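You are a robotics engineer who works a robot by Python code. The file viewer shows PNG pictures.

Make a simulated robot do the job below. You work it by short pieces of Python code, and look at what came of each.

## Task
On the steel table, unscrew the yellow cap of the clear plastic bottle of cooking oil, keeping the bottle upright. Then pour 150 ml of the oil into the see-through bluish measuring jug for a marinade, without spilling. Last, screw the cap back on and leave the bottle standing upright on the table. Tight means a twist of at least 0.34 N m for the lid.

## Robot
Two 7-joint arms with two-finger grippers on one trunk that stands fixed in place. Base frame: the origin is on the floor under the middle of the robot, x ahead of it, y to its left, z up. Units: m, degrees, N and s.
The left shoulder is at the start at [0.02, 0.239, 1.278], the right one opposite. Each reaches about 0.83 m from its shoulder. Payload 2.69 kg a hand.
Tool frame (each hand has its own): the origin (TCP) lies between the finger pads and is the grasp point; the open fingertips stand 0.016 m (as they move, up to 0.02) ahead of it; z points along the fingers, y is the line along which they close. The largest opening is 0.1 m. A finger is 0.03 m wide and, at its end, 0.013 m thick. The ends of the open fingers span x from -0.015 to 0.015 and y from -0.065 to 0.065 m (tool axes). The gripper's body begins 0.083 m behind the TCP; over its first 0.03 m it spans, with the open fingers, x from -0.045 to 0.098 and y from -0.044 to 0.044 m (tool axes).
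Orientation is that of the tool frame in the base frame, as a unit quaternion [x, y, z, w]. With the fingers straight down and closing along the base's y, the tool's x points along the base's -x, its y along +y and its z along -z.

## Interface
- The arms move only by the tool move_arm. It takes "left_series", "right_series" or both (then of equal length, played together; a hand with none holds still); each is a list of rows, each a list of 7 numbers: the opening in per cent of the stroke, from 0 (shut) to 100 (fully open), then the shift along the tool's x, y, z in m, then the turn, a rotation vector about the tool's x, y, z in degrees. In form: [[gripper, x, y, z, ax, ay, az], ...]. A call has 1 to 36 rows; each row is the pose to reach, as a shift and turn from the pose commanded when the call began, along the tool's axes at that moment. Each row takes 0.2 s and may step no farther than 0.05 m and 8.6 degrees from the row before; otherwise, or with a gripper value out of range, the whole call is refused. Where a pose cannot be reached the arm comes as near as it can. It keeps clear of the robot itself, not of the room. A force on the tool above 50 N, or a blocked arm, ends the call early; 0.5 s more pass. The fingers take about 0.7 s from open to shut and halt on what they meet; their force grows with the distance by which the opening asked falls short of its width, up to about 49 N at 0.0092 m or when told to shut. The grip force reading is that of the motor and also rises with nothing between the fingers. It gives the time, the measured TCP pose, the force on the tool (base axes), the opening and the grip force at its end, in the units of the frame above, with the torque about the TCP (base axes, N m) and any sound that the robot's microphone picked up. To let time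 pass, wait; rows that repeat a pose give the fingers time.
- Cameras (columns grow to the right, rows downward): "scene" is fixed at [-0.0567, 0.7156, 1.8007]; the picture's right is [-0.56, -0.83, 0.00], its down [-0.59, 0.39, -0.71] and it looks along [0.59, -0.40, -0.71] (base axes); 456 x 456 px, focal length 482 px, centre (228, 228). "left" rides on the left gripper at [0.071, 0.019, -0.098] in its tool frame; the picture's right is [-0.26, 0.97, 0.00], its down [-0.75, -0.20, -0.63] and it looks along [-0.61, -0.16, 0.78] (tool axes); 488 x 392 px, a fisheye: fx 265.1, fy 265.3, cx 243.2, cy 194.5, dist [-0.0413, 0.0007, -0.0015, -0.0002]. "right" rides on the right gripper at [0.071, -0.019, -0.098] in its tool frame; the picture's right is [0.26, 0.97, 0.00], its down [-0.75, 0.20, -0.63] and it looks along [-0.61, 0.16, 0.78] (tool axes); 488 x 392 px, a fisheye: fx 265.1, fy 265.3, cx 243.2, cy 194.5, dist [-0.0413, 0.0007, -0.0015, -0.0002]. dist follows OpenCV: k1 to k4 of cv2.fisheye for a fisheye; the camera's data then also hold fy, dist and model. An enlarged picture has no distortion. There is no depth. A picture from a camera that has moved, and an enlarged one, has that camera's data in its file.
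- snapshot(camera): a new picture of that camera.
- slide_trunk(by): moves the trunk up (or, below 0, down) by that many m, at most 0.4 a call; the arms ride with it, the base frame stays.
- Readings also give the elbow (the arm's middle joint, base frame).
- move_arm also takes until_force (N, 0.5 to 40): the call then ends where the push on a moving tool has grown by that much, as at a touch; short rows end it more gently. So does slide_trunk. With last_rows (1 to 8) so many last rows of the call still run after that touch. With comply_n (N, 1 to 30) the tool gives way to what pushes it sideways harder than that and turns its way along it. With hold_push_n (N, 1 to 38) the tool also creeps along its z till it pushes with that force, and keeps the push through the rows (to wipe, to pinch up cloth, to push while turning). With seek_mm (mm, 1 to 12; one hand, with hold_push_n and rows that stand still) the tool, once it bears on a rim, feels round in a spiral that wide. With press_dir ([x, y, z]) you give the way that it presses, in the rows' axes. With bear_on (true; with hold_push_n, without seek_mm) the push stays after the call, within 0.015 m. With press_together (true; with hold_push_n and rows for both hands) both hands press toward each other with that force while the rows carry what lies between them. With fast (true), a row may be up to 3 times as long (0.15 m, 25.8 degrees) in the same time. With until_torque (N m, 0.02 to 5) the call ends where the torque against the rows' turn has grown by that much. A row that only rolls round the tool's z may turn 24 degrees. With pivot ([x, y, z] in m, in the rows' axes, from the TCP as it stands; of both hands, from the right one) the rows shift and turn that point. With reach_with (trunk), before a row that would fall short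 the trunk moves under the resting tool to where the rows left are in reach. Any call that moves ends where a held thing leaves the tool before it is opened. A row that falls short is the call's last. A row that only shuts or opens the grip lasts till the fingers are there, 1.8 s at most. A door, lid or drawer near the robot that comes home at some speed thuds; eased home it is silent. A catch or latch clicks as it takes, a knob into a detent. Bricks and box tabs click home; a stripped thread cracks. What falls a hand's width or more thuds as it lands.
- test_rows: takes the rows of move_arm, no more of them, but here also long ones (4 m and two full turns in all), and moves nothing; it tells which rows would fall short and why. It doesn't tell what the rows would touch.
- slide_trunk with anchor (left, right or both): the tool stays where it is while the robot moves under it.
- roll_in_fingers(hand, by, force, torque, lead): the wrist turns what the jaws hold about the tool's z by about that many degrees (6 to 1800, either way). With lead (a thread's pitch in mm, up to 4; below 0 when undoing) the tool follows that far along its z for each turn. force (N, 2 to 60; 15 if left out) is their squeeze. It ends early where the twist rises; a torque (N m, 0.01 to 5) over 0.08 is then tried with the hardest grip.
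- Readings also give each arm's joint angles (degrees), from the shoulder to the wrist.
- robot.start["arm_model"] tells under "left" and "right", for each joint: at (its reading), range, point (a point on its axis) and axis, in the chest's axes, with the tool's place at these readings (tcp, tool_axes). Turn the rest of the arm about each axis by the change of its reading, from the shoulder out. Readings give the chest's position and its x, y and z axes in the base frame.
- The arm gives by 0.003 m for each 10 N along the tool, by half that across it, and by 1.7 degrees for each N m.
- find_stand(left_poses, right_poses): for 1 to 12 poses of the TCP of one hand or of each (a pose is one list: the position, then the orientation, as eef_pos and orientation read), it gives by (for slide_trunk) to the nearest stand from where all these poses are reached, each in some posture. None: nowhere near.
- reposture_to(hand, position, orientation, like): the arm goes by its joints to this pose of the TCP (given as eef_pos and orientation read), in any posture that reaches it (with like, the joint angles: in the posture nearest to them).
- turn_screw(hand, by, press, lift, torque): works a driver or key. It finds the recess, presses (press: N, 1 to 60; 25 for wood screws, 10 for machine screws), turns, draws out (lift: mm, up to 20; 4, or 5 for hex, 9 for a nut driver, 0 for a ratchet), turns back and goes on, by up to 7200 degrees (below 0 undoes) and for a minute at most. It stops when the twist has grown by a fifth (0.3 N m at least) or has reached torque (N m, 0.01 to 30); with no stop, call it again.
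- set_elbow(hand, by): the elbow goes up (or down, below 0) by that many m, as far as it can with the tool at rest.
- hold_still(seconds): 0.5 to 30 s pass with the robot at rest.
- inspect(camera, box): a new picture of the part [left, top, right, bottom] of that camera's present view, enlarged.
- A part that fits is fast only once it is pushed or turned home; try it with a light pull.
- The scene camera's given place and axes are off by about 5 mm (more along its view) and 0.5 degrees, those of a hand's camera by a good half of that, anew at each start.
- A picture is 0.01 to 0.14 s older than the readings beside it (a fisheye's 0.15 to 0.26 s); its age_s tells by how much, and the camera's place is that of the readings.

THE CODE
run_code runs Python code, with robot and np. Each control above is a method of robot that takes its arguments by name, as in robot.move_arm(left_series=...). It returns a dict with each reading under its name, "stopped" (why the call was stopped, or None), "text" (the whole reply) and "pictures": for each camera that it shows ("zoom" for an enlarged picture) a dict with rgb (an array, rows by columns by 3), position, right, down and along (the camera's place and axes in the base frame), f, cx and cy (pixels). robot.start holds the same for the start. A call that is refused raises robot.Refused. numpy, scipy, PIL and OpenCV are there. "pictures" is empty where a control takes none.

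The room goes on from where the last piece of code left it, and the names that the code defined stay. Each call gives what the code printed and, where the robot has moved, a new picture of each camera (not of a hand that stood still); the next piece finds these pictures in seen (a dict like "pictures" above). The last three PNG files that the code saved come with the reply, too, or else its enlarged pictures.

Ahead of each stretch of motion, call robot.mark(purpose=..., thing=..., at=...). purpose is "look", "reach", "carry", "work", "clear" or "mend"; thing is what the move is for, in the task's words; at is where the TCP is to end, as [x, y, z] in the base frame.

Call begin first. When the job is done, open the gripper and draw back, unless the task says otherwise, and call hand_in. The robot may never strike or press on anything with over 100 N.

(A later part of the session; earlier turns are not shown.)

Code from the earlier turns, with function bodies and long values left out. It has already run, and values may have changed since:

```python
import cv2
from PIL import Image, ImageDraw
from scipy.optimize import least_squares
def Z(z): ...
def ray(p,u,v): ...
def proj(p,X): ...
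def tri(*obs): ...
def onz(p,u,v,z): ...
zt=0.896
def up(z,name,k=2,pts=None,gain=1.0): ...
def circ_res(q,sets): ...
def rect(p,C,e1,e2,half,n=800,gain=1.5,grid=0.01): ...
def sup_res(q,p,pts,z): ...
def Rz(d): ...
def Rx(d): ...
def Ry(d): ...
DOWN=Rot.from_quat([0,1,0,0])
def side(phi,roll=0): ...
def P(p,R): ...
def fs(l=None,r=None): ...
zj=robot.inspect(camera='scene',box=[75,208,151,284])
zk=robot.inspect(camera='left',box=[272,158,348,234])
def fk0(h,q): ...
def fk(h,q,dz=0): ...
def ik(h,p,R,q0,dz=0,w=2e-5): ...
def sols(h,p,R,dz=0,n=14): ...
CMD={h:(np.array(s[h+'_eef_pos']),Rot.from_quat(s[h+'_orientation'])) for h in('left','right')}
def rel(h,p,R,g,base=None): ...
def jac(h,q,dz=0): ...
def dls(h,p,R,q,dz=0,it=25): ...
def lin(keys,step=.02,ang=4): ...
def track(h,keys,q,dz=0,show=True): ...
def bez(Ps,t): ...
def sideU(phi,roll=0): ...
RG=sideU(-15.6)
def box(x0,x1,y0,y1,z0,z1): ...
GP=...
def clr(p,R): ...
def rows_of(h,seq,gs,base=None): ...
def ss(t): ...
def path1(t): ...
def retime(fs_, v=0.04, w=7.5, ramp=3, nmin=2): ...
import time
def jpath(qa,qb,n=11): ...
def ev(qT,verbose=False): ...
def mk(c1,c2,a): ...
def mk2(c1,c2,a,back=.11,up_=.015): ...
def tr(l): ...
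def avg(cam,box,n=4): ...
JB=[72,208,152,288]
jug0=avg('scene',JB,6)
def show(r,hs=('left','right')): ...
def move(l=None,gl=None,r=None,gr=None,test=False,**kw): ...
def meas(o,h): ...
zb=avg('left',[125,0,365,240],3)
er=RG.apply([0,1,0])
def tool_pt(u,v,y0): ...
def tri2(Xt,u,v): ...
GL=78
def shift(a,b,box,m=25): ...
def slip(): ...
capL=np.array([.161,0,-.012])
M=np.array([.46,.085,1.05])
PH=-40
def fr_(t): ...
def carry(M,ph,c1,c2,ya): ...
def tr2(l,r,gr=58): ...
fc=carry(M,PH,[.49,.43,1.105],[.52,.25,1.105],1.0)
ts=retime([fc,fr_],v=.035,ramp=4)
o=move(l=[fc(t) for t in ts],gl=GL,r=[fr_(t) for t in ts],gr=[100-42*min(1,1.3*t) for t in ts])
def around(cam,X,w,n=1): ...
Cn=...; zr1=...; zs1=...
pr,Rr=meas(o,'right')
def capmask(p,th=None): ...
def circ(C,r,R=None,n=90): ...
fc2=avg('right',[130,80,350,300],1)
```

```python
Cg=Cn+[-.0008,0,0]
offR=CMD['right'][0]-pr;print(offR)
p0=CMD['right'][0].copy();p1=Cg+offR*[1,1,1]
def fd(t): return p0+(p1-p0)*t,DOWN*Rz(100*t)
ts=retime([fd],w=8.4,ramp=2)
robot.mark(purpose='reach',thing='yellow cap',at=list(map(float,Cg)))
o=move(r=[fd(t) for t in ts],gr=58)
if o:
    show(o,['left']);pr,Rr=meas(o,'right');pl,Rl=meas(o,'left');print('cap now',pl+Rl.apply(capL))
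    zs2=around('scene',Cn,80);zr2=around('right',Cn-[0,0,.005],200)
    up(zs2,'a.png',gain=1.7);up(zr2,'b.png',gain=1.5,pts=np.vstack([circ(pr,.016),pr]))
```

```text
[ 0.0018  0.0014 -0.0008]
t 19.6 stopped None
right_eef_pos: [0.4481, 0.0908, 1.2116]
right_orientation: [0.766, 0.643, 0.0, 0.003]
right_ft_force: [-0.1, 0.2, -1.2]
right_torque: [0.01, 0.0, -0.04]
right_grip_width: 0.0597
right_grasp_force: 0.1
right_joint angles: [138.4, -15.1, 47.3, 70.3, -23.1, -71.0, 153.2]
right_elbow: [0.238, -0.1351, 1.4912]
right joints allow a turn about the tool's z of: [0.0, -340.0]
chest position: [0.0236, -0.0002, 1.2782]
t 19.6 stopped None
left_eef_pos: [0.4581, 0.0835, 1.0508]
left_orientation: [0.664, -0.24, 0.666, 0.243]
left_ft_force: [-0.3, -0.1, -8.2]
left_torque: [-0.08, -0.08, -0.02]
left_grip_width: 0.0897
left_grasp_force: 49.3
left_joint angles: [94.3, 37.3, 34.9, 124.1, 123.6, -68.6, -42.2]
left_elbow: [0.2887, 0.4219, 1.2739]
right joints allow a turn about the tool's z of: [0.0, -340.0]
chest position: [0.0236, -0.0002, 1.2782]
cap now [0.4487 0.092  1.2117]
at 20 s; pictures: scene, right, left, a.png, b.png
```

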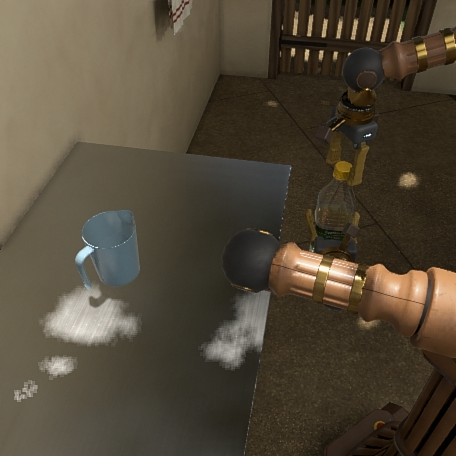

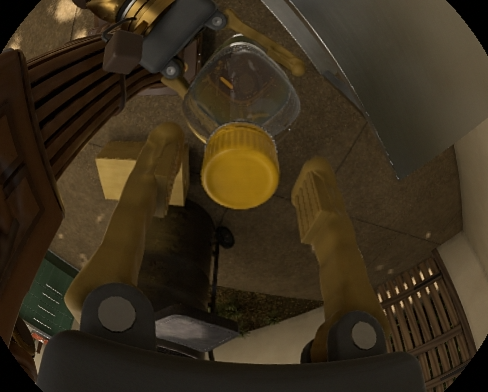

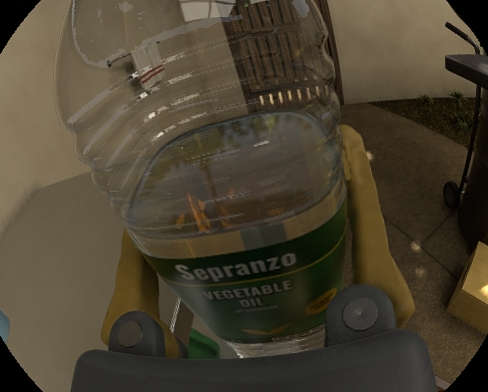

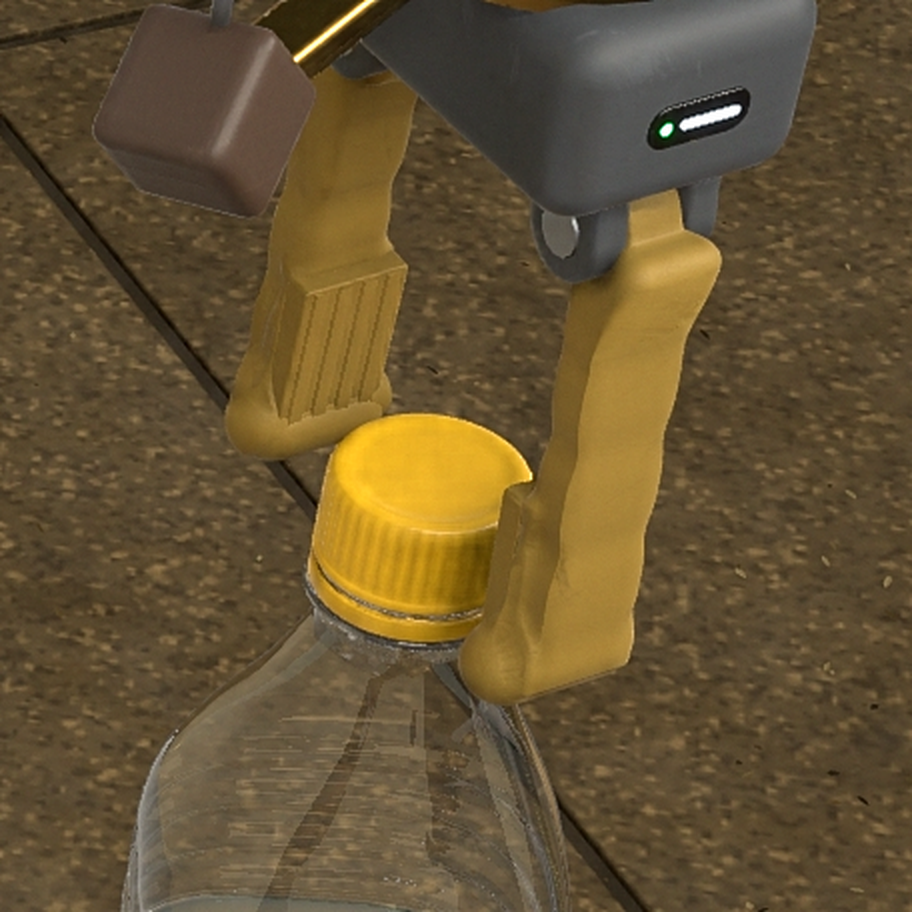

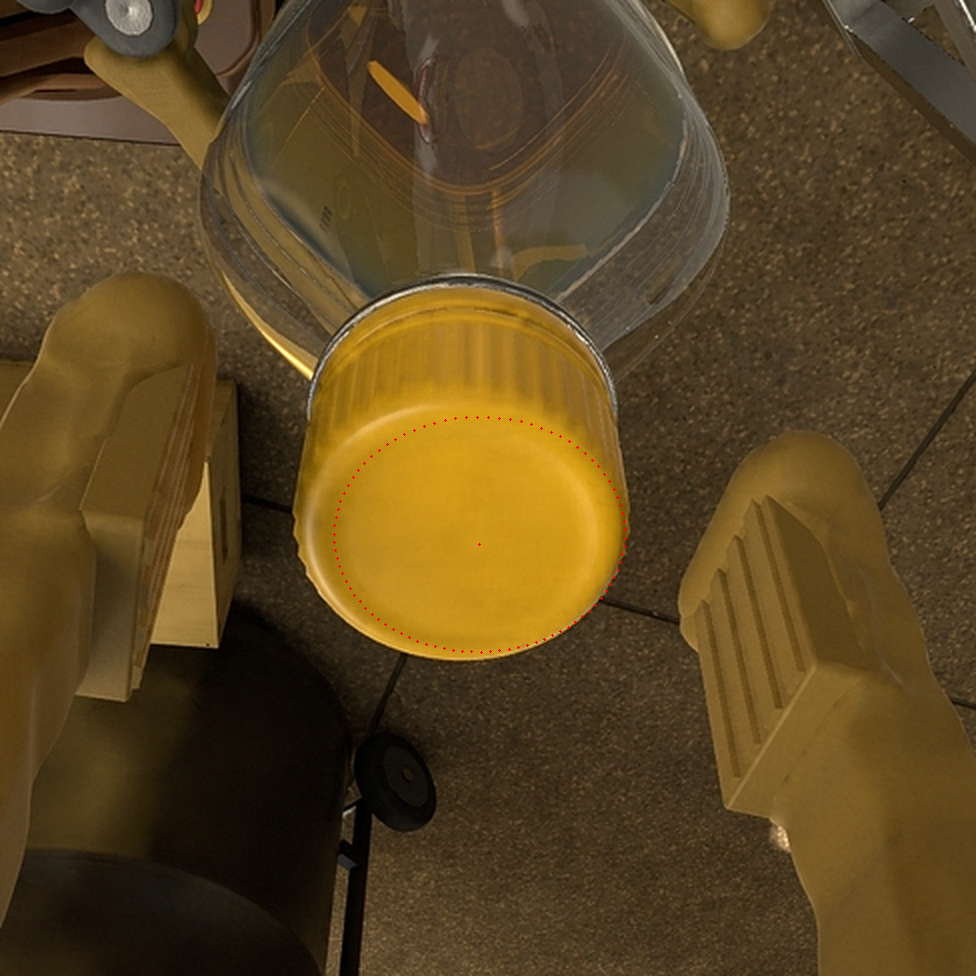

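```python
robot.mark(purpose='work',thing='yellow cap',at=list(map(float,Cg)))
pc,Rc=CMD['right'];pc=pc+Rc.apply([0,-.0007,0])
GR=24
o=move(r=[(pc,Rc)],gr=GR);show(o,['left']);oGrip=o
zr3=around('right',Cn-[0,0,.005],140)
if abs(o['right_grip_width']-.036)<.006 and np.linalg.norm(o['right_ft_force'])<6:
    an=[3,9,17,25,33,41,49,57,65,73,81,87,90]
    o=move(r=[(pc+[0,0,.003*a/360],Rc*Rz(-a)) for a in an],gr=GR);show(o,['left'])
    slip();zs2=around('scene',Cn,76);zr4=around('right',Cn-[0,0,.005],140)
```

```text
t 20.3 stopped None
right_eef_pos: [0.4494, 0.0916, 1.2107]
right_orientation: [0.766, 0.643, 0.0, 0.003]
right_ft_force: [-0.1, -0.8, -0.8]
right_torque: [0.03, 0.02, -0.03]
right_grip_width: 0.036
right_grasp_force: 49.0
right_joint angles: [138.3, -15.2, 47.3, 70.3, -23.1, -71.1, 153.2]
right_elbow: [0.2368, -0.1299, 1.4916]
right joints allow a turn about the tool's z of: [0.0, -340.0]
chest position: [0.0236, -0.0002, 1.2782]
t 20.3 stopped None
left_eef_pos: [0.4583, 0.0834, 1.0508]
left_orientation: [0.665, -0.24, 0.664, 0.242]
left_ft_force: [0.5, -0.1, -7.7]
left_torque: [-0.08, 0.03, -0.02]
left_grip_width: 0.0897
left_grasp_force: 48.7
left_joint angles: [94.4, 37.3, 34.9, 124.1, 123.8, -68.4, -42.1]
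left_elbow: [0.2887, 0.4219, 1.2739]
right joints allow a turn about the tool's z of: [0.0, -340.0]
chest position: [0.0236, -0.0002, 1.2782]
t 23.6 stopped None
right_eef_pos: [0.449, 0.0922, 1.2132]
right_orientation: [0.088, 0.996, 0.003, 0.001]
right_ft_force: [1.3, 0.5, -0.2]
right_torque: [0.24, -0.06, -0.02]
right_grip_width: 0.036
right_grasp_force: 48.6
right_joint angles: [129.1, -8.6, 62.2, 70.5, -42.0, -77.0, 73.7]
right_elbow: [0.2751, -0.1634, 1.4667]
right joints allow a turn about the tool's z of: [90.0, -250.0]
chest position: [0.0237, -0.0002, 1.2791]
t 23.6 stopped None
left_eef_pos: [0.4579, 0.0836, 1.051]
left_orientation: [0.662, -0.246, 0.665, 0.244]
left_ft_force: [0.6, -0.7, -6.7]
left_torque: [-0.17, -0.05, 0.05]
left_grip_width: 0.0897
left_grasp_force: 48.8
left_joint angles: [94.5, 37.4, 34.5, 123.8, 122.8, -68.0, -41.7]
left_elbow: [0.2878, 0.4223, 1.277]
right joints allow a turn about the tool's z of: [90.0, -250.0]
chest position: [0.0237, -0.0002, 1.2791]
slip px (np.float64(0.01), np.float64(-0.12), 0.93) (np.float64(0.21), np.float64(0.23), 0.81)
at 24 s; pictures: scene, right, left, 257_zoom.png, 259_zoom.png, 261_zoom.png
```

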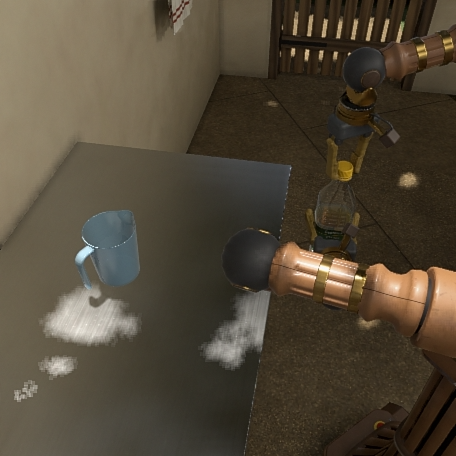

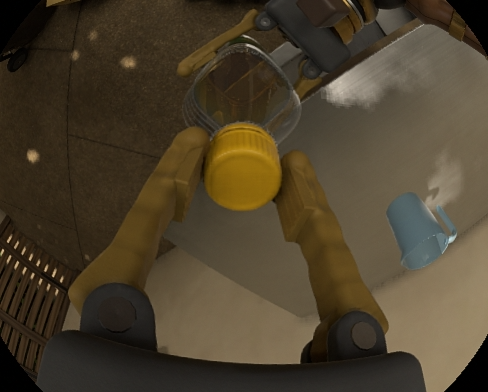

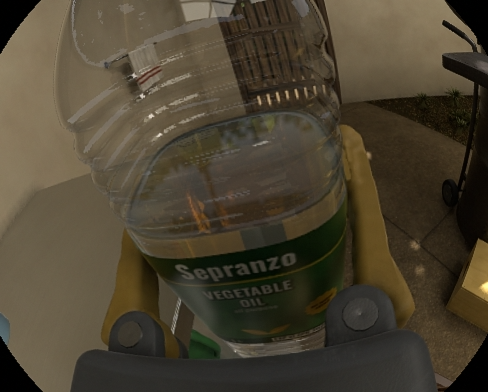

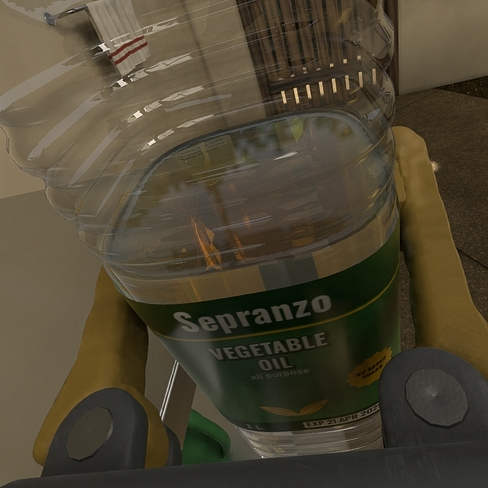

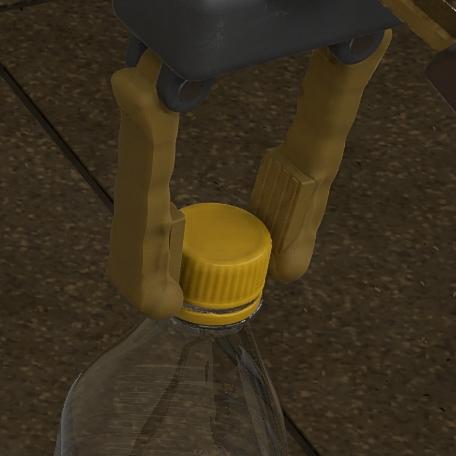

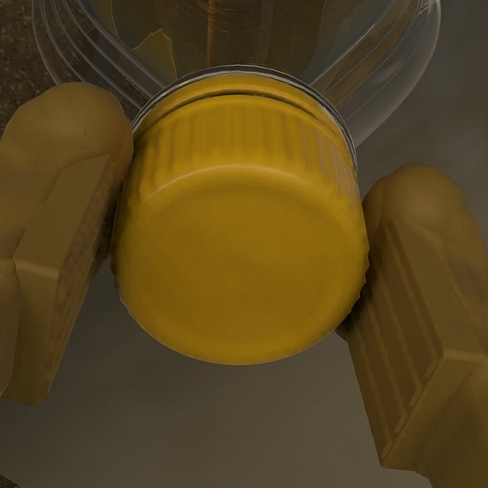

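```python
def screwpose(a,lead=.003): return pc+[0,0,lead*a/360],Rc*Rz(-a)
ts=retime([lambda t:screwpose(90+225*t)],w=8.4,ramp=2)
o=move(r=[screwpose(90+225*t) for t in ts],gr=GR)
if o:
    show(o,['left']);slip();zs2=around('scene',Cn,76);zr5=around('right',Cn-[0,0,.005],140)
```

```text
t 29.9 stopped None
right_eef_pos: [0.4483, 0.0921, 1.2139]
right_orientation: [0.953, 0.302, -0.002, 0.003]
right_ft_force: [-0.5, -0.6, -0.3]
right_torque: [-0.04, 0.0, 0.0]
right_grip_width: 0.036
right_grasp_force: 48.9
right_joint angles: [111.4, -4.3, 88.5, 69.7, -69.9, -94.6, -140.6]
right_elbow: [0.3148, -0.1889, 1.3921]
right joints allow a turn about the tool's z of: [320.0, -30.0]
chest position: [0.0237, -0.0002, 1.2782]
t 29.9 stopped None
left_eef_pos: [0.4582, 0.0837, 1.0509]
left_orientation: [0.664, -0.244, 0.663, 0.245]
left_ft_force: [1.6, 0.7, -7.2]
left_torque: [-0.13, 0.11, 0.04]
left_grip_width: 0.0897
left_grasp_force: 49.0
left_joint angles: [94.8, 37.5, 34.5, 123.9, 122.9, -67.6, -41.5]
left_elbow: [0.2862, 0.42, 1.2722]
right joints allow a turn about the tool's z of: [320.0, -30.0]
chest position: [0.0237, -0.0002, 1.2782]
slip px (np.float64(-0.02), np.float64(-0.21), 0.92) (np.float64(0.26), np.float64(0.31), 0.8)
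at 30 s; pictures: scene, right, left, 265_zoom.png, 267_zoom.png, 269_zoom.png
```

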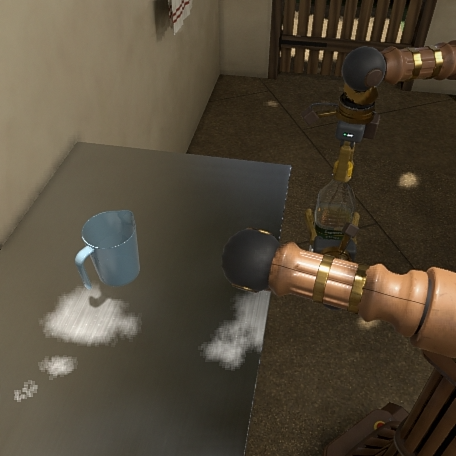

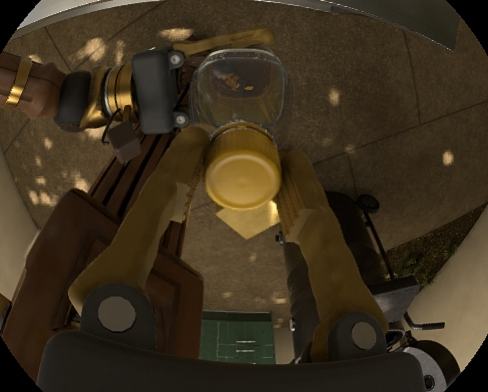

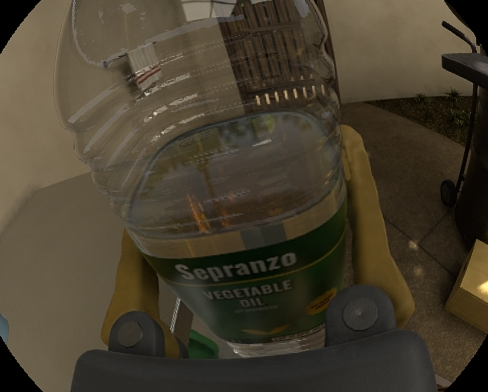

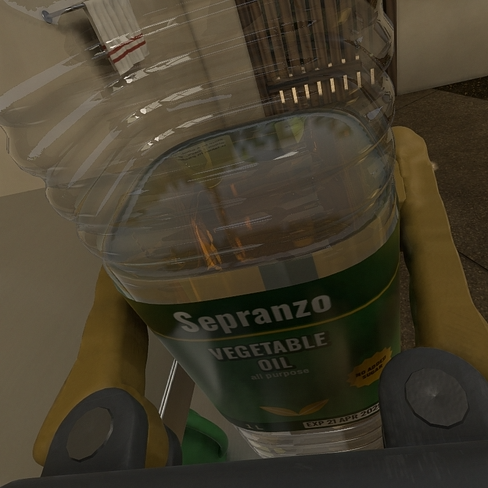

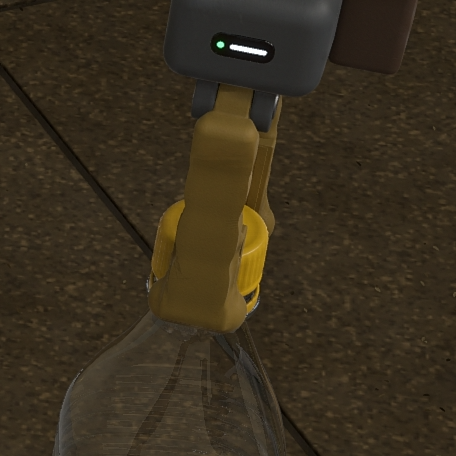

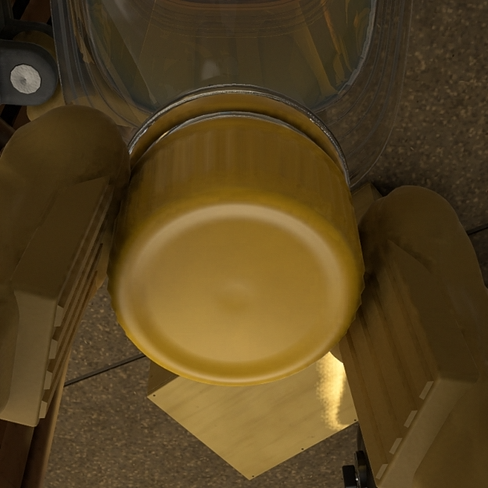

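```python
pu,Ru=CMD['right'];oTop=o
o=move(r=[(pu+[0,0,d],Ru) for d in (.001,.002,.003)],gr=GR,until_force=5)
show(o,['left']);zr6=around('right',Cn-[0,0,.005],140)
```

```text
t 31.1 stopped None
right_eef_pos: [0.4476, 0.0917, 1.2183]
right_orientation: [0.954, 0.301, -0.001, 0.003]
right_ft_force: [-0.4, 0.2, 0.2]
right_torque: [0.01, -0.02, 0.03]
right_grip_width: 0.036
right_grasp_force: 49.0
right_joint angles: [111.8, -4.4, 88.6, 69.3, -69.7, -94.8, -140.7]
right_elbow: [0.3153, -0.1856, 1.3926]
right joints allow a turn about the tool's z of: [330.0, -30.0]
chest position: [0.0237, -0.0002, 1.2782]
t 31.1 stopped None
left_eef_pos: [0.4578, 0.0836, 1.0521]
left_orientation: [0.665, -0.244, 0.663, 0.244]
left_ft_force: [0.7, 0.6, -6.7]
left_torque: [-0.1, -0.04, -0.02]
left_grip_width: 0.0897
left_grasp_force: 49.0
left_joint angles: [94.7, 37.4, 34.6, 124.1, 123.4, -68.0, -42.0]
left_elbow: [0.2877, 0.4209, 1.2747]
right joints allow a turn about the tool's z of: [330.0, -30.0]
chest position: [0.0237, -0.0002, 1.2782]
at 31 s; pictures: scene, right, left, 274_zoom.png
```

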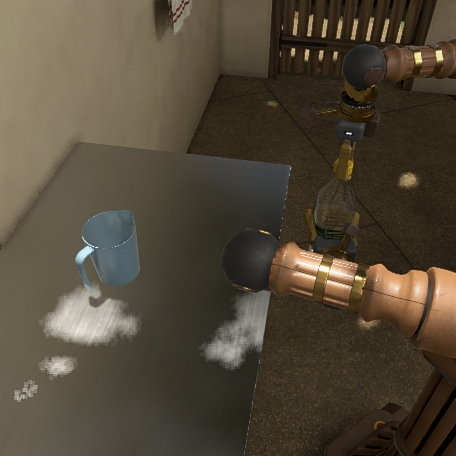

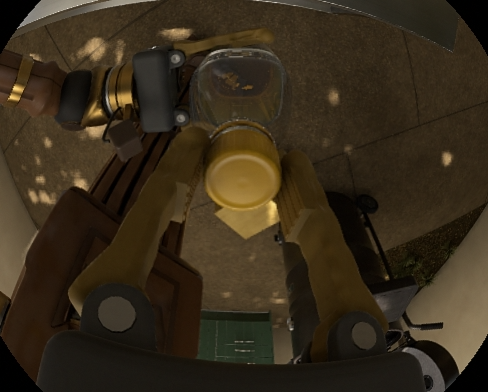

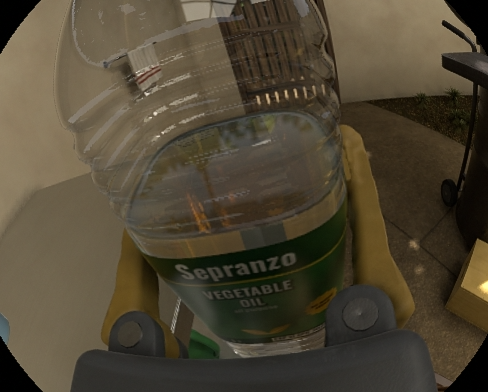

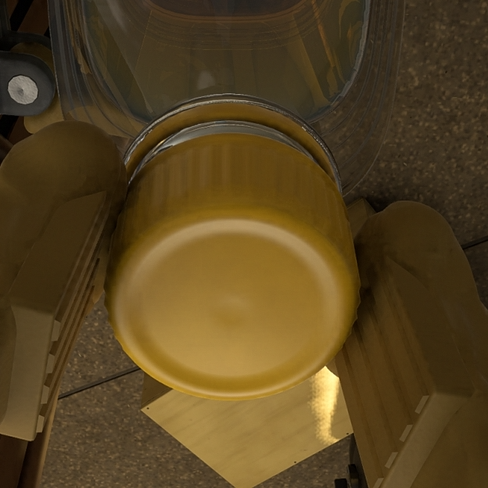

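```python
robot.mark(purpose='carry',thing='yellow cap',at=list(map(float,pu+[0,0,.045])))
o=move(r=[(pu+[0,0,d],Ru) for d in (.006,.012,.02,.03,.04,.045)],gr=GR)
w0=robot.hold_still(seconds=2);show(w0);oOpen=w0
Lup=slip();zsO=around('scene',Cn+[0,0,.015],76,2);zrO=around('right',Cn+[0,0,.015],150,2)
up(zsO,'a.png',gain=1.7);up(zrO,'b.png',gain=1.7)
```

```text
t 32.7 stopped None
right_eef_pos: [0.4494, 0.0908, 1.2597]
right_orientation: [0.954, 0.301, -0.002, 0.003]
right_ft_force: [0.2, -0.4, -0.4]
right_torque: [-0.03, -0.02, 0.0]
right_grip_width: 0.036
right_grasp_force: 48.8
right_joint angles: [114.9, -5.8, 91.5, 64.2, -68.1, -99.6, -143.0]
right_elbow: [0.3094, -0.1772, 1.4119]
right joints allow a turn about the tool's z of: [330.0, -20.0]
chest position: [0.0237, -0.0001, 1.2782]
t 34.7 stopped None
left_eef_pos: [0.4577, 0.0836, 1.0522]
left_orientation: [0.665, -0.242, 0.664, 0.243]
left_ft_force: [-0.4, 0.1, -6.7]
left_mean force: [-0.09, -0.14, -7.16]
left_torque: [-0.05, -0.09, -0.02]
left_grip_width: 0.0897
left_grasp_force: 48.9
left_joint angles: [94.6, 37.4, 34.7, 124.1, 123.5, -68.1, -42.0]
left_elbow: [0.2877, 0.4209, 1.2747]
right_eef_pos: [0.4495, 0.0908, 1.2599]
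right_orientation: [0.954, 0.301, -0.001, 0.003]
right_ft_force: [-0.2, 0.0, -0.6]
right_mean force: [-0.05, -0.19, 0.0]
right_torque: [-0.02, 0.02, -0.03]
right_grip_width: 0.036
right_grasp_force: 48.5
right_joint angles: [114.9, -5.8, 91.5, 64.2, -68.1, -99.6, -143.0]
right_elbow: [0.3094, -0.1772, 1.4119]
chest position: [0.0237, -0.0002, 1.2782]
slip px (np.float64(-0.02), np.float64(-0.25), 0.92) (np.float64(0.27), np.float64(0.34), 0.79)
at 35 s; pictures: scene, right, left, a.png, b.png
```

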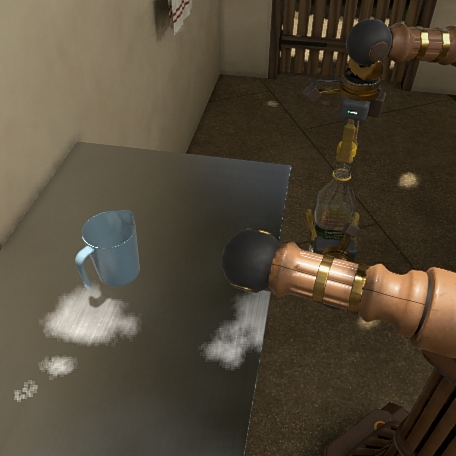

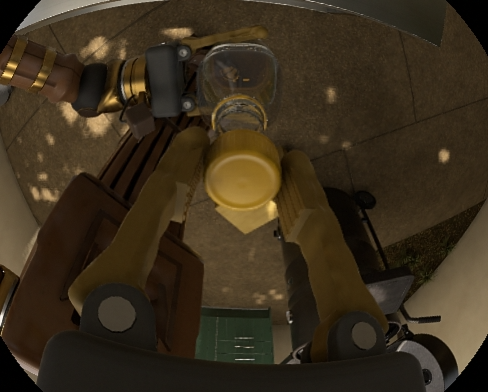

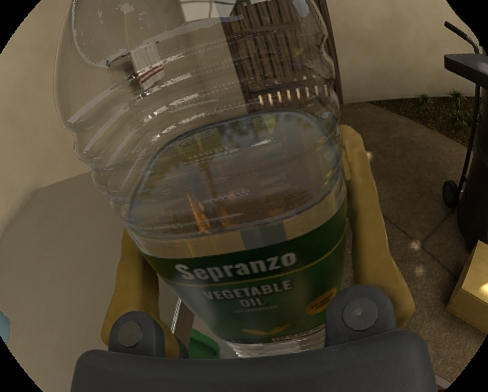

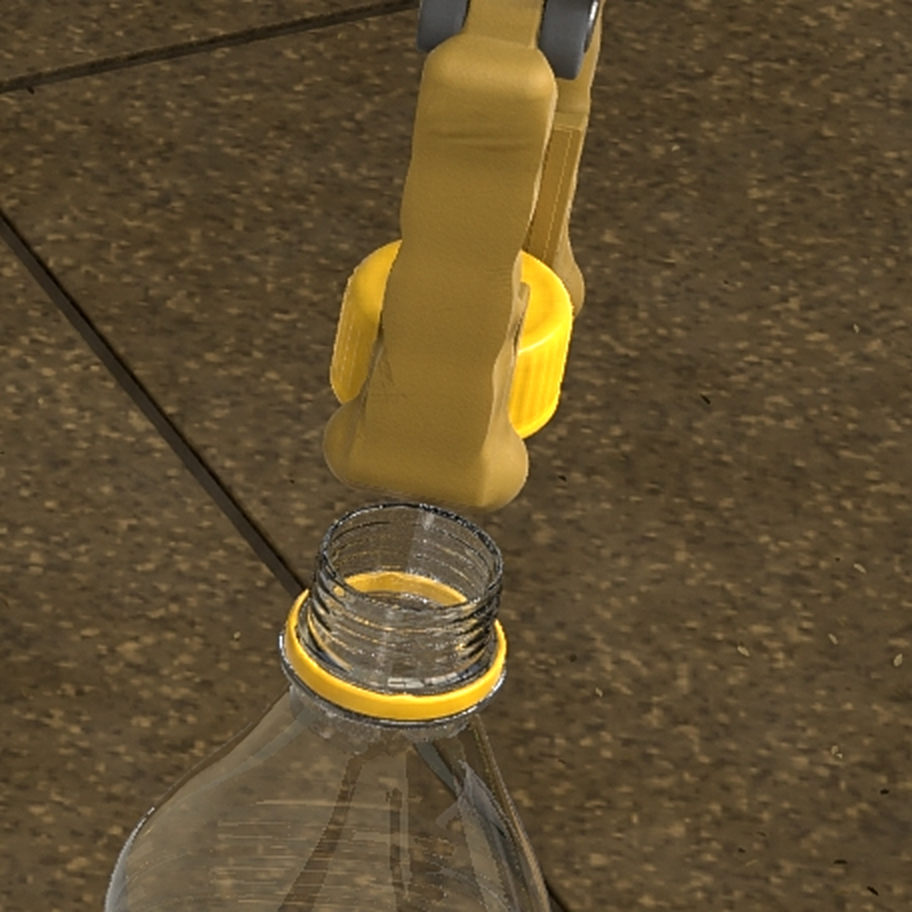

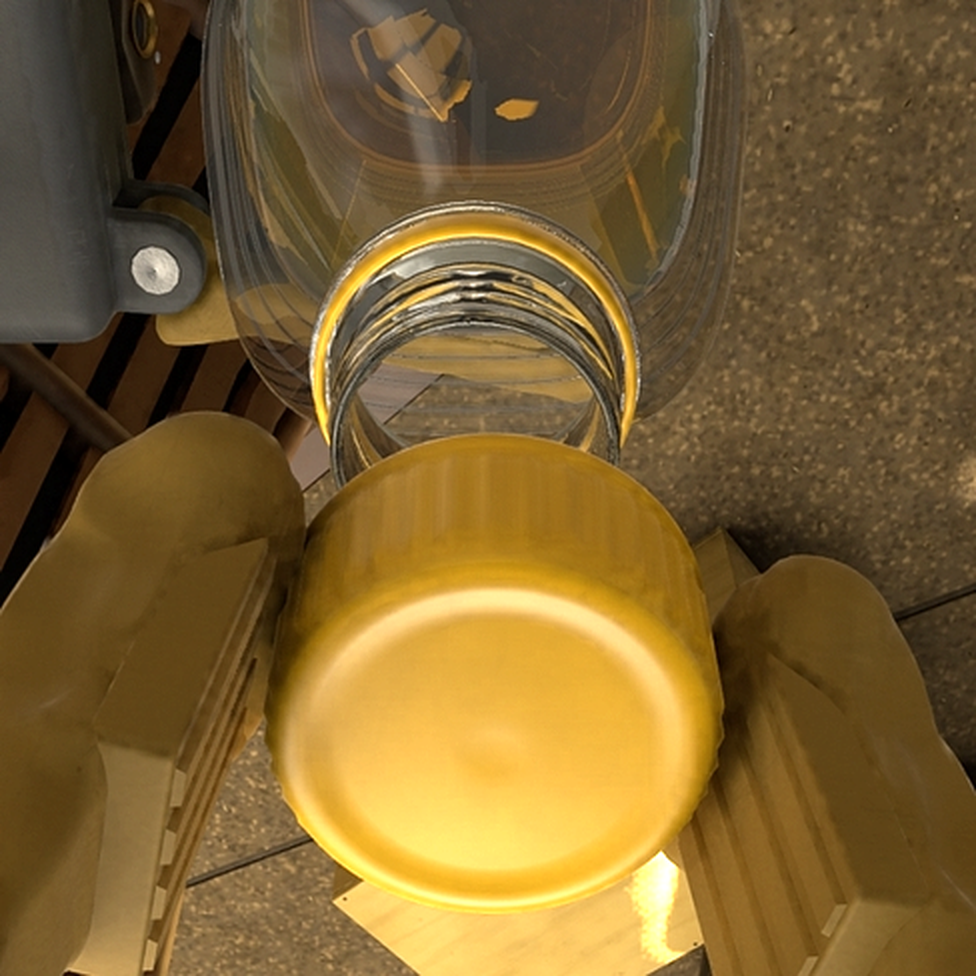

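```python
# profile: height above TCP, outer half width, squareness
prof=np.array([[-.118,.034,3.2],[-.110,.0395,3.2],[-.06,.0398,3.2],[-.058,.0405,3.2],[.018,.0405,3.2],[.02,.0398,3.2],[.062,.0398,3.2],[.075,.0385,3.0],[.09,.0345,2.7],[.105,.028,2.4],[.12,.0205,2.1],[.13,.0155,2],[.135,.015,2],[.159,.015,2]])
def ring(h,a,n,k=60):
    t=np.linspace(0,2*np.pi,k,endpoint=False);r=a/(abs(np.cos(t))**n+abs(np.sin(t))**n)**(1/n)
    return np.c_[h+0*t,r*np.cos(t),-.012+r*np.sin(t)]
BP=np.vstack([ring(*p) for p in prof])
pl,Rl=meas(w0,'left')
zz=around('scene',Cn-[0,0,.09],110,2)
up(zz,'a.png',gain=1.9,pts=pl+Rl.apply(BP)-.0052*np.array(zz['right'])+.002*np.array(zz['down']))
pG=np.array([0.3604,0.4983,1.0141])
up(zb,'b.png',gain=1.3,pts=pG+RG.apply(BP)+.001*er)
g=np.arange(-.042,.042,.001)+.0005;hs=np.arange(-.115,.159,.001)+.0005
H,Y,W_=np.meshgrid(hs,g,g,indexing='ij');A_=np.interp(H,prof[:,0],prof[:,1])-.0008;N_=np.interp(H,prof[:,0],prof[:,2])
ins=(abs(Y)/A_)**N_+(abs(W_)/A_)**N_<1;Hh,Yy=H[ins],Y[ins]
print('total',ins.sum()/1e3,'fill',(Hh<.025).sum()/1e3)
def Vret(th):
    c,s_=np.cos(np.radians(th)),np.sin(np.radians(th));return ((Hh*c-Yy*s_)<(.159*c-.014*s_)).sum()/1e3
print([(t,round(Vret(t))) for t in range(64,96,2)])
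```

```text
total 1213.592 fill 774.664
[(64, 1163), (66, 1148), (68, 1130), (70, 1108), (72, 1079), (74, 1042), (76, 995), (78, 931), (80, 845), (82, 747), (84, 647), (86, 547), (88, 447), (90, 348), (92, 252), (94, 161)]
at 35 s; pictures: a.png, b.png
```

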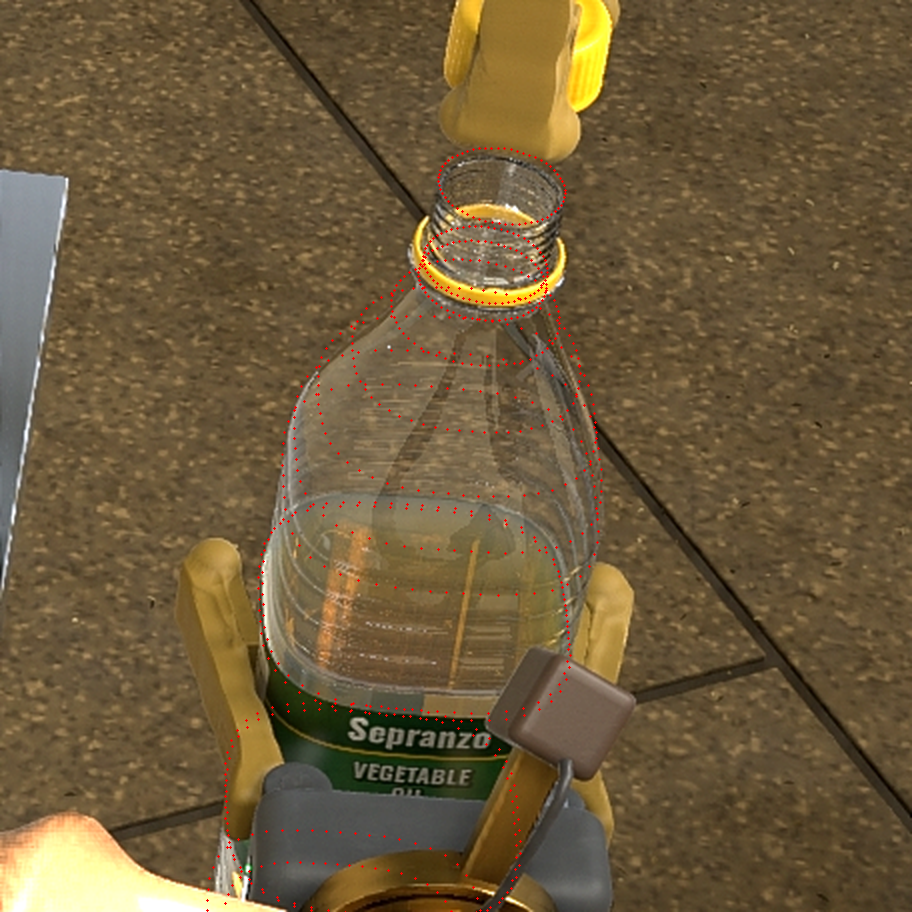

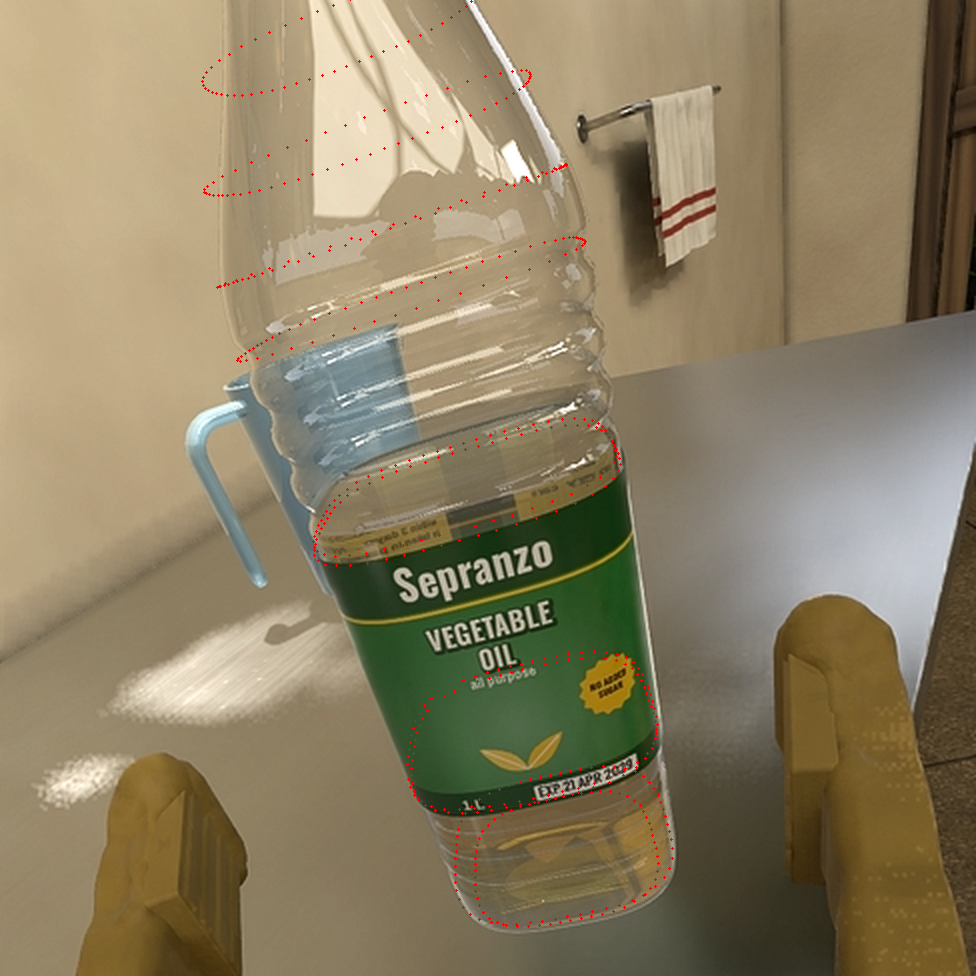

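```python
prof[7:11,1]=[.0375,.0322,.0255,.0185]
A_=np.interp(H,prof[:,0],prof[:,1])-.0008;ins=(abs(Y)/A_)**N_+(abs(W_)/A_)**N_<1;Hh,Yy=H[ins],Y[ins]
print([(t,round(Vret(t))) for t in range(78,88)])
J=np.array([.723,.508,1.043]);lipL=np.array([.159,-.015,-.012]);LIP=J+[0,-.018,.027]
def pourpose(th): R=sideU(0,th);return LIP-R.apply(lipL),R
T75=pourpose(75)[0];print(T75,pourpose(85)[0])
def fp(t):
    u=1-(1-t)**1.8
    return bez([M,[.56,.16,1.05],[.68,.29,1.06],T75],u),sideU(PH*(1-u),75*ss((t-.15)/.85*.8)/ss(.8))
hh=np.linspace(-.118,.159,60);BPd=np.vstack([ring(h,np.interp(h,prof[:,0],prof[:,1])+.002,np.interp(h,prof[:,0],prof[:,2]),30) for h in hh])
def jclr(p,R):
    X=p+R.apply(np.vstack([BPd,GP]));dr=np.hypot(X[:,0]-J[0],X[:,1]-J[1])-.073;dz=X[:,2]-J[2]
    return np.hypot(np.maximum(dr,0),np.maximum(dz,0)).min(),X[:,2].min()-zt
ts=retime([fp],v=.028,w=5,ramp=5)
for t in ts:
    p,R=fp(t);print(p.round(3),(p+R.apply(lipL)).round(3),round(np.degrees(np.arccos(R.apply([1,0,0])[2])),1),np.round(jclr(p,R),3))
print(tr([fp(t) for t in ts]+[pourpose(88)]))
```

```text
[(78, 921), (79, 881), (80, 835), (81, 787), (82, 738), (83, 688), (84, 638), (85, 588), (86, 538), (87, 489)]
[0.735  0.3325 1.0433] [0.735  0.3303 1.0711]
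[0.464 0.088 1.05 ] [0.464 0.107 1.209] 0.0 [0.346 0.036]
[0.472 0.094 1.05 ] [0.472 0.113 1.209] 0.0 [0.337 0.036]
[0.484 0.103 1.05 ] [0.483 0.123 1.209] 0.0 [0.324 0.036]
[0.499 0.116 1.05 ] [0.498 0.135 1.209] 0.0 [0.307 0.036]
code36:17: RuntimeWarning: invalid value encountered in arccos
  p,R=fp(t);print(p.round(3),(p+R.apply(lipL)).round(3),round(np.degrees(np.arccos(R.apply([1,0,0])[2])),1),np.round(jclr(p,R),3))
[0.518 0.132 1.051] [0.516 0.151 1.21 ] nan [0.284 0.037]
[0.539 0.15  1.051] [0.536 0.169 1.21 ] nan [0.259 0.037]
[0.559 0.169 1.052] [0.556 0.189 1.211] 0.4 [0.234 0.038]
[0.579 0.187 1.052] [0.576 0.21  1.211] 1.5 [0.209 0.037]
[0.599 0.206 1.053] [0.597 0.234 1.211] 3.5 [0.184 0.037]
[0.619 0.225 1.053] [0.618 0.26  1.209] 6.5 [0.159 0.036]
[0.638 0.244 1.053] [0.639 0.289 1.207] 10.4 [0.134 0.034]
[0.654 0.259 1.053] [0.656 0.315 1.203] 14.7 [0.114 0.033]
[0.668 0.272 1.052] [0.67  0.34  1.198] 19.2 [0.099 0.033]
[0.679 0.283 1.052] [0.682 0.362 1.191] 23.7 [0.087 0.033]
[0.689 0.292 1.051] [0.691 0.382 1.184] 28.3 [0.077 0.034]
[0.698 0.3   1.05 ] [0.699 0.4   1.175] 33.0 [0.07  0.036]
[0.705 0.307 1.049] [0.705 0.417 1.166] 37.7 [0.064 0.038]
[0.712 0.313 1.048] [0.71  0.432 1.156] 42.5 [0.054 0.041]
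[0.717 0.318 1.047] [0.714 0.445 1.144] 47.3 [0.044 0.045]
[0.722 0.322 1.047] [0.717 0.457 1.132] 52.0 [0.034 0.05 ]
[0.726 0.326 1.046] [0.719 0.467 1.12 ] 56.9 [0.025 0.055]
[0.73  0.328 1.045] [0.721 0.476 1.107] 61.7 [0.018 0.061]
[0.732 0.33  1.044] [0.722 0.482 1.095] 66.1 [0.011 0.066]
[0.734 0.332 1.044] [0.723 0.486 1.085] 69.7 [0.005 0.071]
[0.735 0.332 1.043] [0.723 0.488 1.077] 72.3 [0.001 0.075]
[0.735 0.332 1.043] [0.723 0.49  1.072] 74.1 [0.    0.076]
[0.735 0.333 1.043] [0.723 0.49  1.07 ] 75.0 [0.    0.076]
every row is in reach
at 35 s; pictures: scene
```

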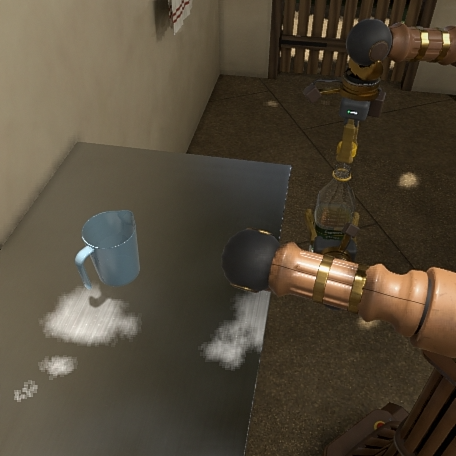

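```python
LIP=J+[0,-.018,.031]
def pourpose(th): R=sideU(0,th);return LIP+[0,0,(85-th)*.001]-R.apply(lipL),R
print([np.round(jclr(*pourpose(t))[0],3) for t in (70,75,80,85)])
T75=pourpose(75)[0]
ts=retime([fp],v=.028,w=5,ramp=5)
robot.mark(purpose='carry',thing='clear plastic bottle of cooking oil',at=list(map(float,T75)))
o=move(l=[fp(t) for t in ts],gl=GL)
def tilt(o): 
    return round(float(np.degrees(np.arccos(np.clip(meas(o,'left')[1].apply([1,0,0])[2],-1,1)))),2)
if o:
    print('tilt',tilt(o));slip();jug1=avg('scene',JB,4);zz=avg('scene',[70,160,220,310],1)
```

```text
[np.float64(0.006), np.float64(0.008), np.float64(0.01), np.float64(0.011)]
t 41.2 stopped None
left_eef_pos: [0.7328, 0.3321, 1.0588]
left_orientation: [0.561, 0.429, 0.562, 0.43]
left_ft_force: [-0.2, 0.0, -6.6]
left_torque: [0.15, -0.07, 0.03]
left_grip_width: 0.0897
left_grasp_force: 48.8
left_joint angles: [81.7, 41.1, 62.9, 70.7, 140.4, -43.9, 38.1]
left_elbow: [0.2789, 0.4284, 1.2285]
left joints allow a turn about the tool's z of: [250.0, -190.0]
chest position: [0.0224, 0.0013, 1.2779]
tilt 74.83
slip px (np.float64(-0.01), np.float64(-0.21), 0.97) (np.float64(0.18), np.float64(0.36), 0.58)
at 41 s; pictures: scene, left, 297_zoom.png, 298_zoom.png, 299_zoom.png
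```

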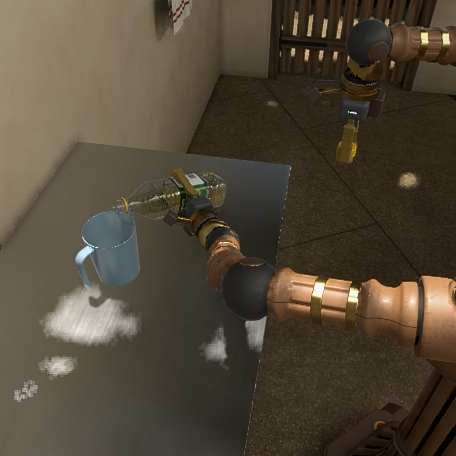

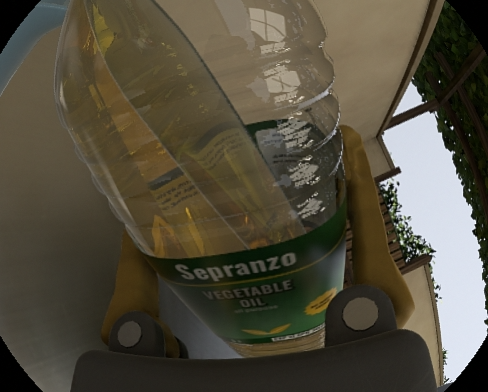

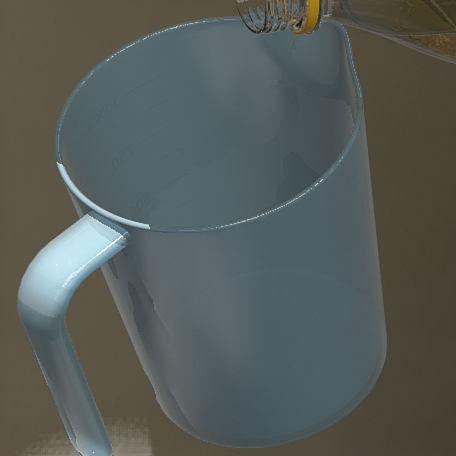

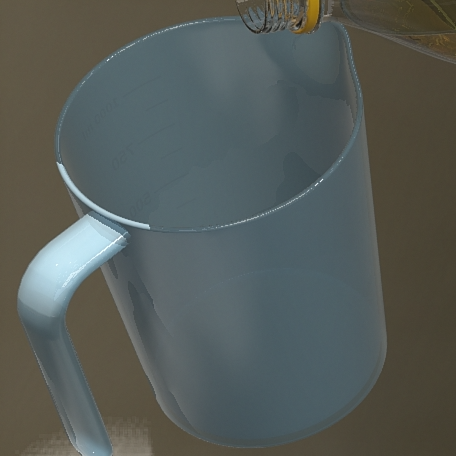

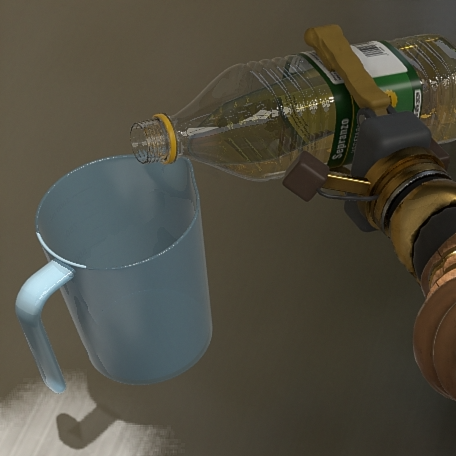

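```python
pl,Rl=meas(o,'left');mouth=pl+Rl.apply([.159,0,-.012])
print('mouth',mouth,'seen',onz(zz,139,143,mouth[2]))
def enh(p,k=18,sg=5):
    a=p['rgbf'].mean(2);return np.clip(128+(a-cv2.GaussianBlur(a,(0,0),sg))*k,0,255).astype(np.uint8)
jr=dict(jug0);jr['rgbf']=(jug0['rgbf']*6+jug1['rgbf']*4)/10
Image.fromarray(enh(jr,28)).resize((912,912),Image.LANCZOS).save('a.png')
# marks (outer wall) in both early views
def wall(p,u,v,cx,cy,cx2,cy2):
    o_,d=ray(p,u,v)
    def f(t):
        X=o_+d*t;k=(X[2]-.899)/(.144);return np.hypot(X[0]-(cx+(cx2-cx)*k),X[1]-(cy+(cy2-cy)*k))-(.0508+.0087*k)
    T=np.linspace(.5,1.5,4001);v_=np.array([f(t) for t in T]);i=np.where((v_[:-1]<0)&(v_[1:]>=0))[0][-1];return o_+d*T[i]
ms=[(1000,303,160),(875,317,211),(750,332,261),(625,347,312),(500,362,364),(375,378,419)]
ml=[(1000,540,143),(875,552,191),(750,564,239),(625,576,288),(500,588,337),(375,600,386),(250,612,436)]
for p,m,c in ((Z(zj),ms,(.7214,.5121,.7189,.5124)),(Z(zk),[(a,976-b,976-c_) for a,b,c_ in ml],(.7311,.5119,.7292,.5113))):
    zs_=np.array([wall(p,u/2,v/2,*c)[2] for V,u,v in m]);Vs=np.array([x[0] for x in m]);print(zs_)
    def vol(z,q): h=z-q[0];r1=q[1]+.06*h;return 1e6*np.pi*h*(q[1]**2+q[1]*r1+r1**2)/3
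    f=least_squares(lambda q:vol(zs_,q)-Vs,[.9,.05]);print(f.x,f.fun)
```

```text
mouth [0.7208 0.4856 1.1004] seen [0.714  0.4884 1.1004]
[1.0199 1.0064 0.993  0.979  0.9645 0.9489]
[0.9003 0.048 ] [ 0.1435 -1.7776  0.4224  1.5231  1.8662 -2.1776]
[1.0215 1.0084 0.995  0.9809 0.9662 0.9509 0.935 ]
[0.902  0.0479] [-2.6141 -0.5807  2.3292  1.9568  1.5139 -0.1887 -2.4165]
at 41 s; pictures: a.png
```

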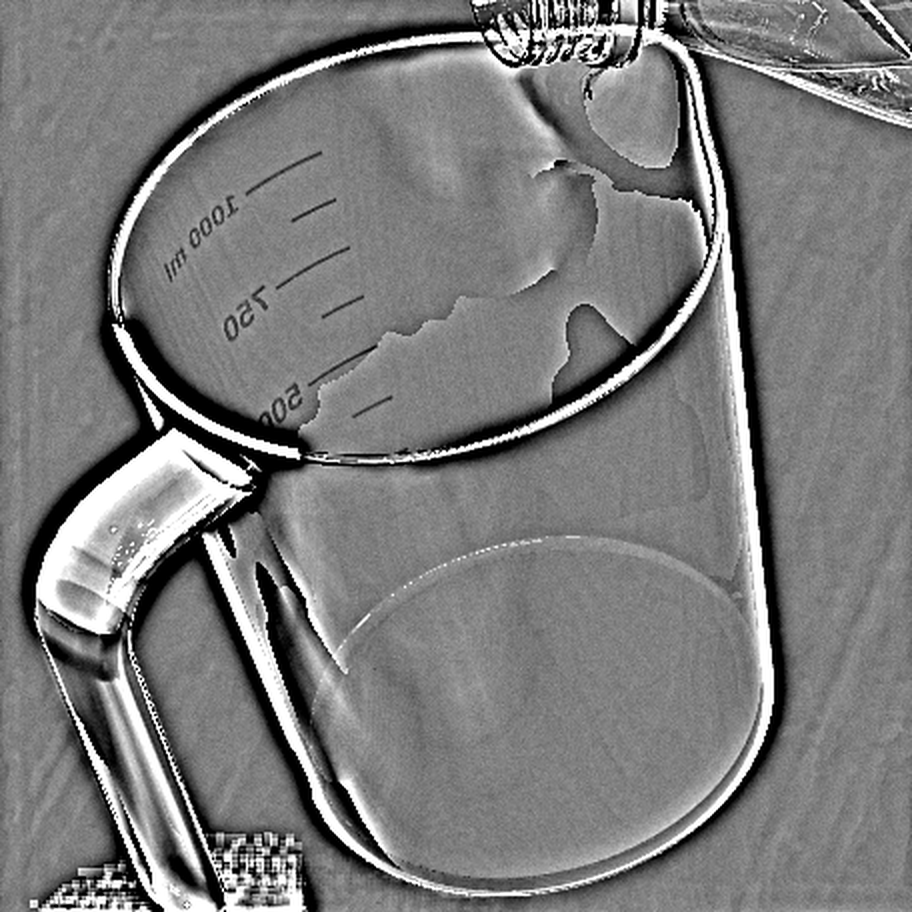

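```python
QJ=[.9003,.048]
def jring(z,n=120,dr=0):
    k=(z-.899)/.144;return circ([.7214-.0025*k,.5121+.0003*k,z],.048+.06*(z-.9003)+dr,n=n)
print('floor',[np.round(onz(jr,u/2,v/2,.9003)[:2]-[.7214,.5121],4) for u,v in ((560,537),(400,587),(700,572),(500,878),(680,815))])
def look(n=3):
    p=avg('scene',JB,n);d=p['rgbf']-jug1['rgbf']
    y=cv2.GaussianBlur((d[...,0]+d[...,1])/2-d[...,2],(0,0),1)
    im=np.hstack([np.clip(p['rgbf']*1.7,0,255).astype(np.uint8),np.repeat(np.clip(60+y*9,0,255).astype(np.uint8)[...,None],3,2)])
    Image.fromarray(im).resize((1368,684),Image.LANCZOS).save('a.png')
    im=Image.fromarray(enh(p,16)).convert('RGB').resize((912,912),Image.LANCZOS);dd=ImageDraw.Draw(im)
    for u,v in proj(p,jring(.9205,48)): dd.ellipse([u*2-1,v*2-1,u*2+1,v*2+1],fill=(255,0,0))
    im.save('b.png');p['y']=y;return p
robot.mark(purpose='work',thing='oil into the measuring jug',at=list(map(float,pourpose(84)[0])))
o=move(l=[pourpose(t) for t in (75.7,77,78.5,80,81.2,82.1,82.7,83)],gl=GL);print(tilt(o))
t0=time.time();pj=look();print(time.time()-t0)
```

```text
floor [array([ 0.0408, -0.0247]), array([0.0469, 0.0105]), array([ 0.0143, -0.0457]), array([-0.0393,  0.0262]), array([-0.045 , -0.0121])]
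t 43.0 stopped None
left_eef_pos: [0.7335, 0.3288, 1.0718]
left_orientation: [0.53, 0.468, 0.53, 0.468]
left_ft_force: [-0.2, -0.6, -7.0]
left_torque: [0.08, -0.1, -0.04]
left_grip_width: 0.0897
left_grasp_force: 49.1
left_joint angles: [82.2, 42.3, 65.3, 72.8, 142.2, -42.9, 42.3]
left_elbow: [0.2727, 0.4368, 1.2315]
left joints allow a turn about the tool's z of: [250.0, -190.0]
chest position: [0.0223, 0.0013, 1.2779]
82.89
8.158996820449829
at 43 s; pictures: scene, left, a.png, b.png
```

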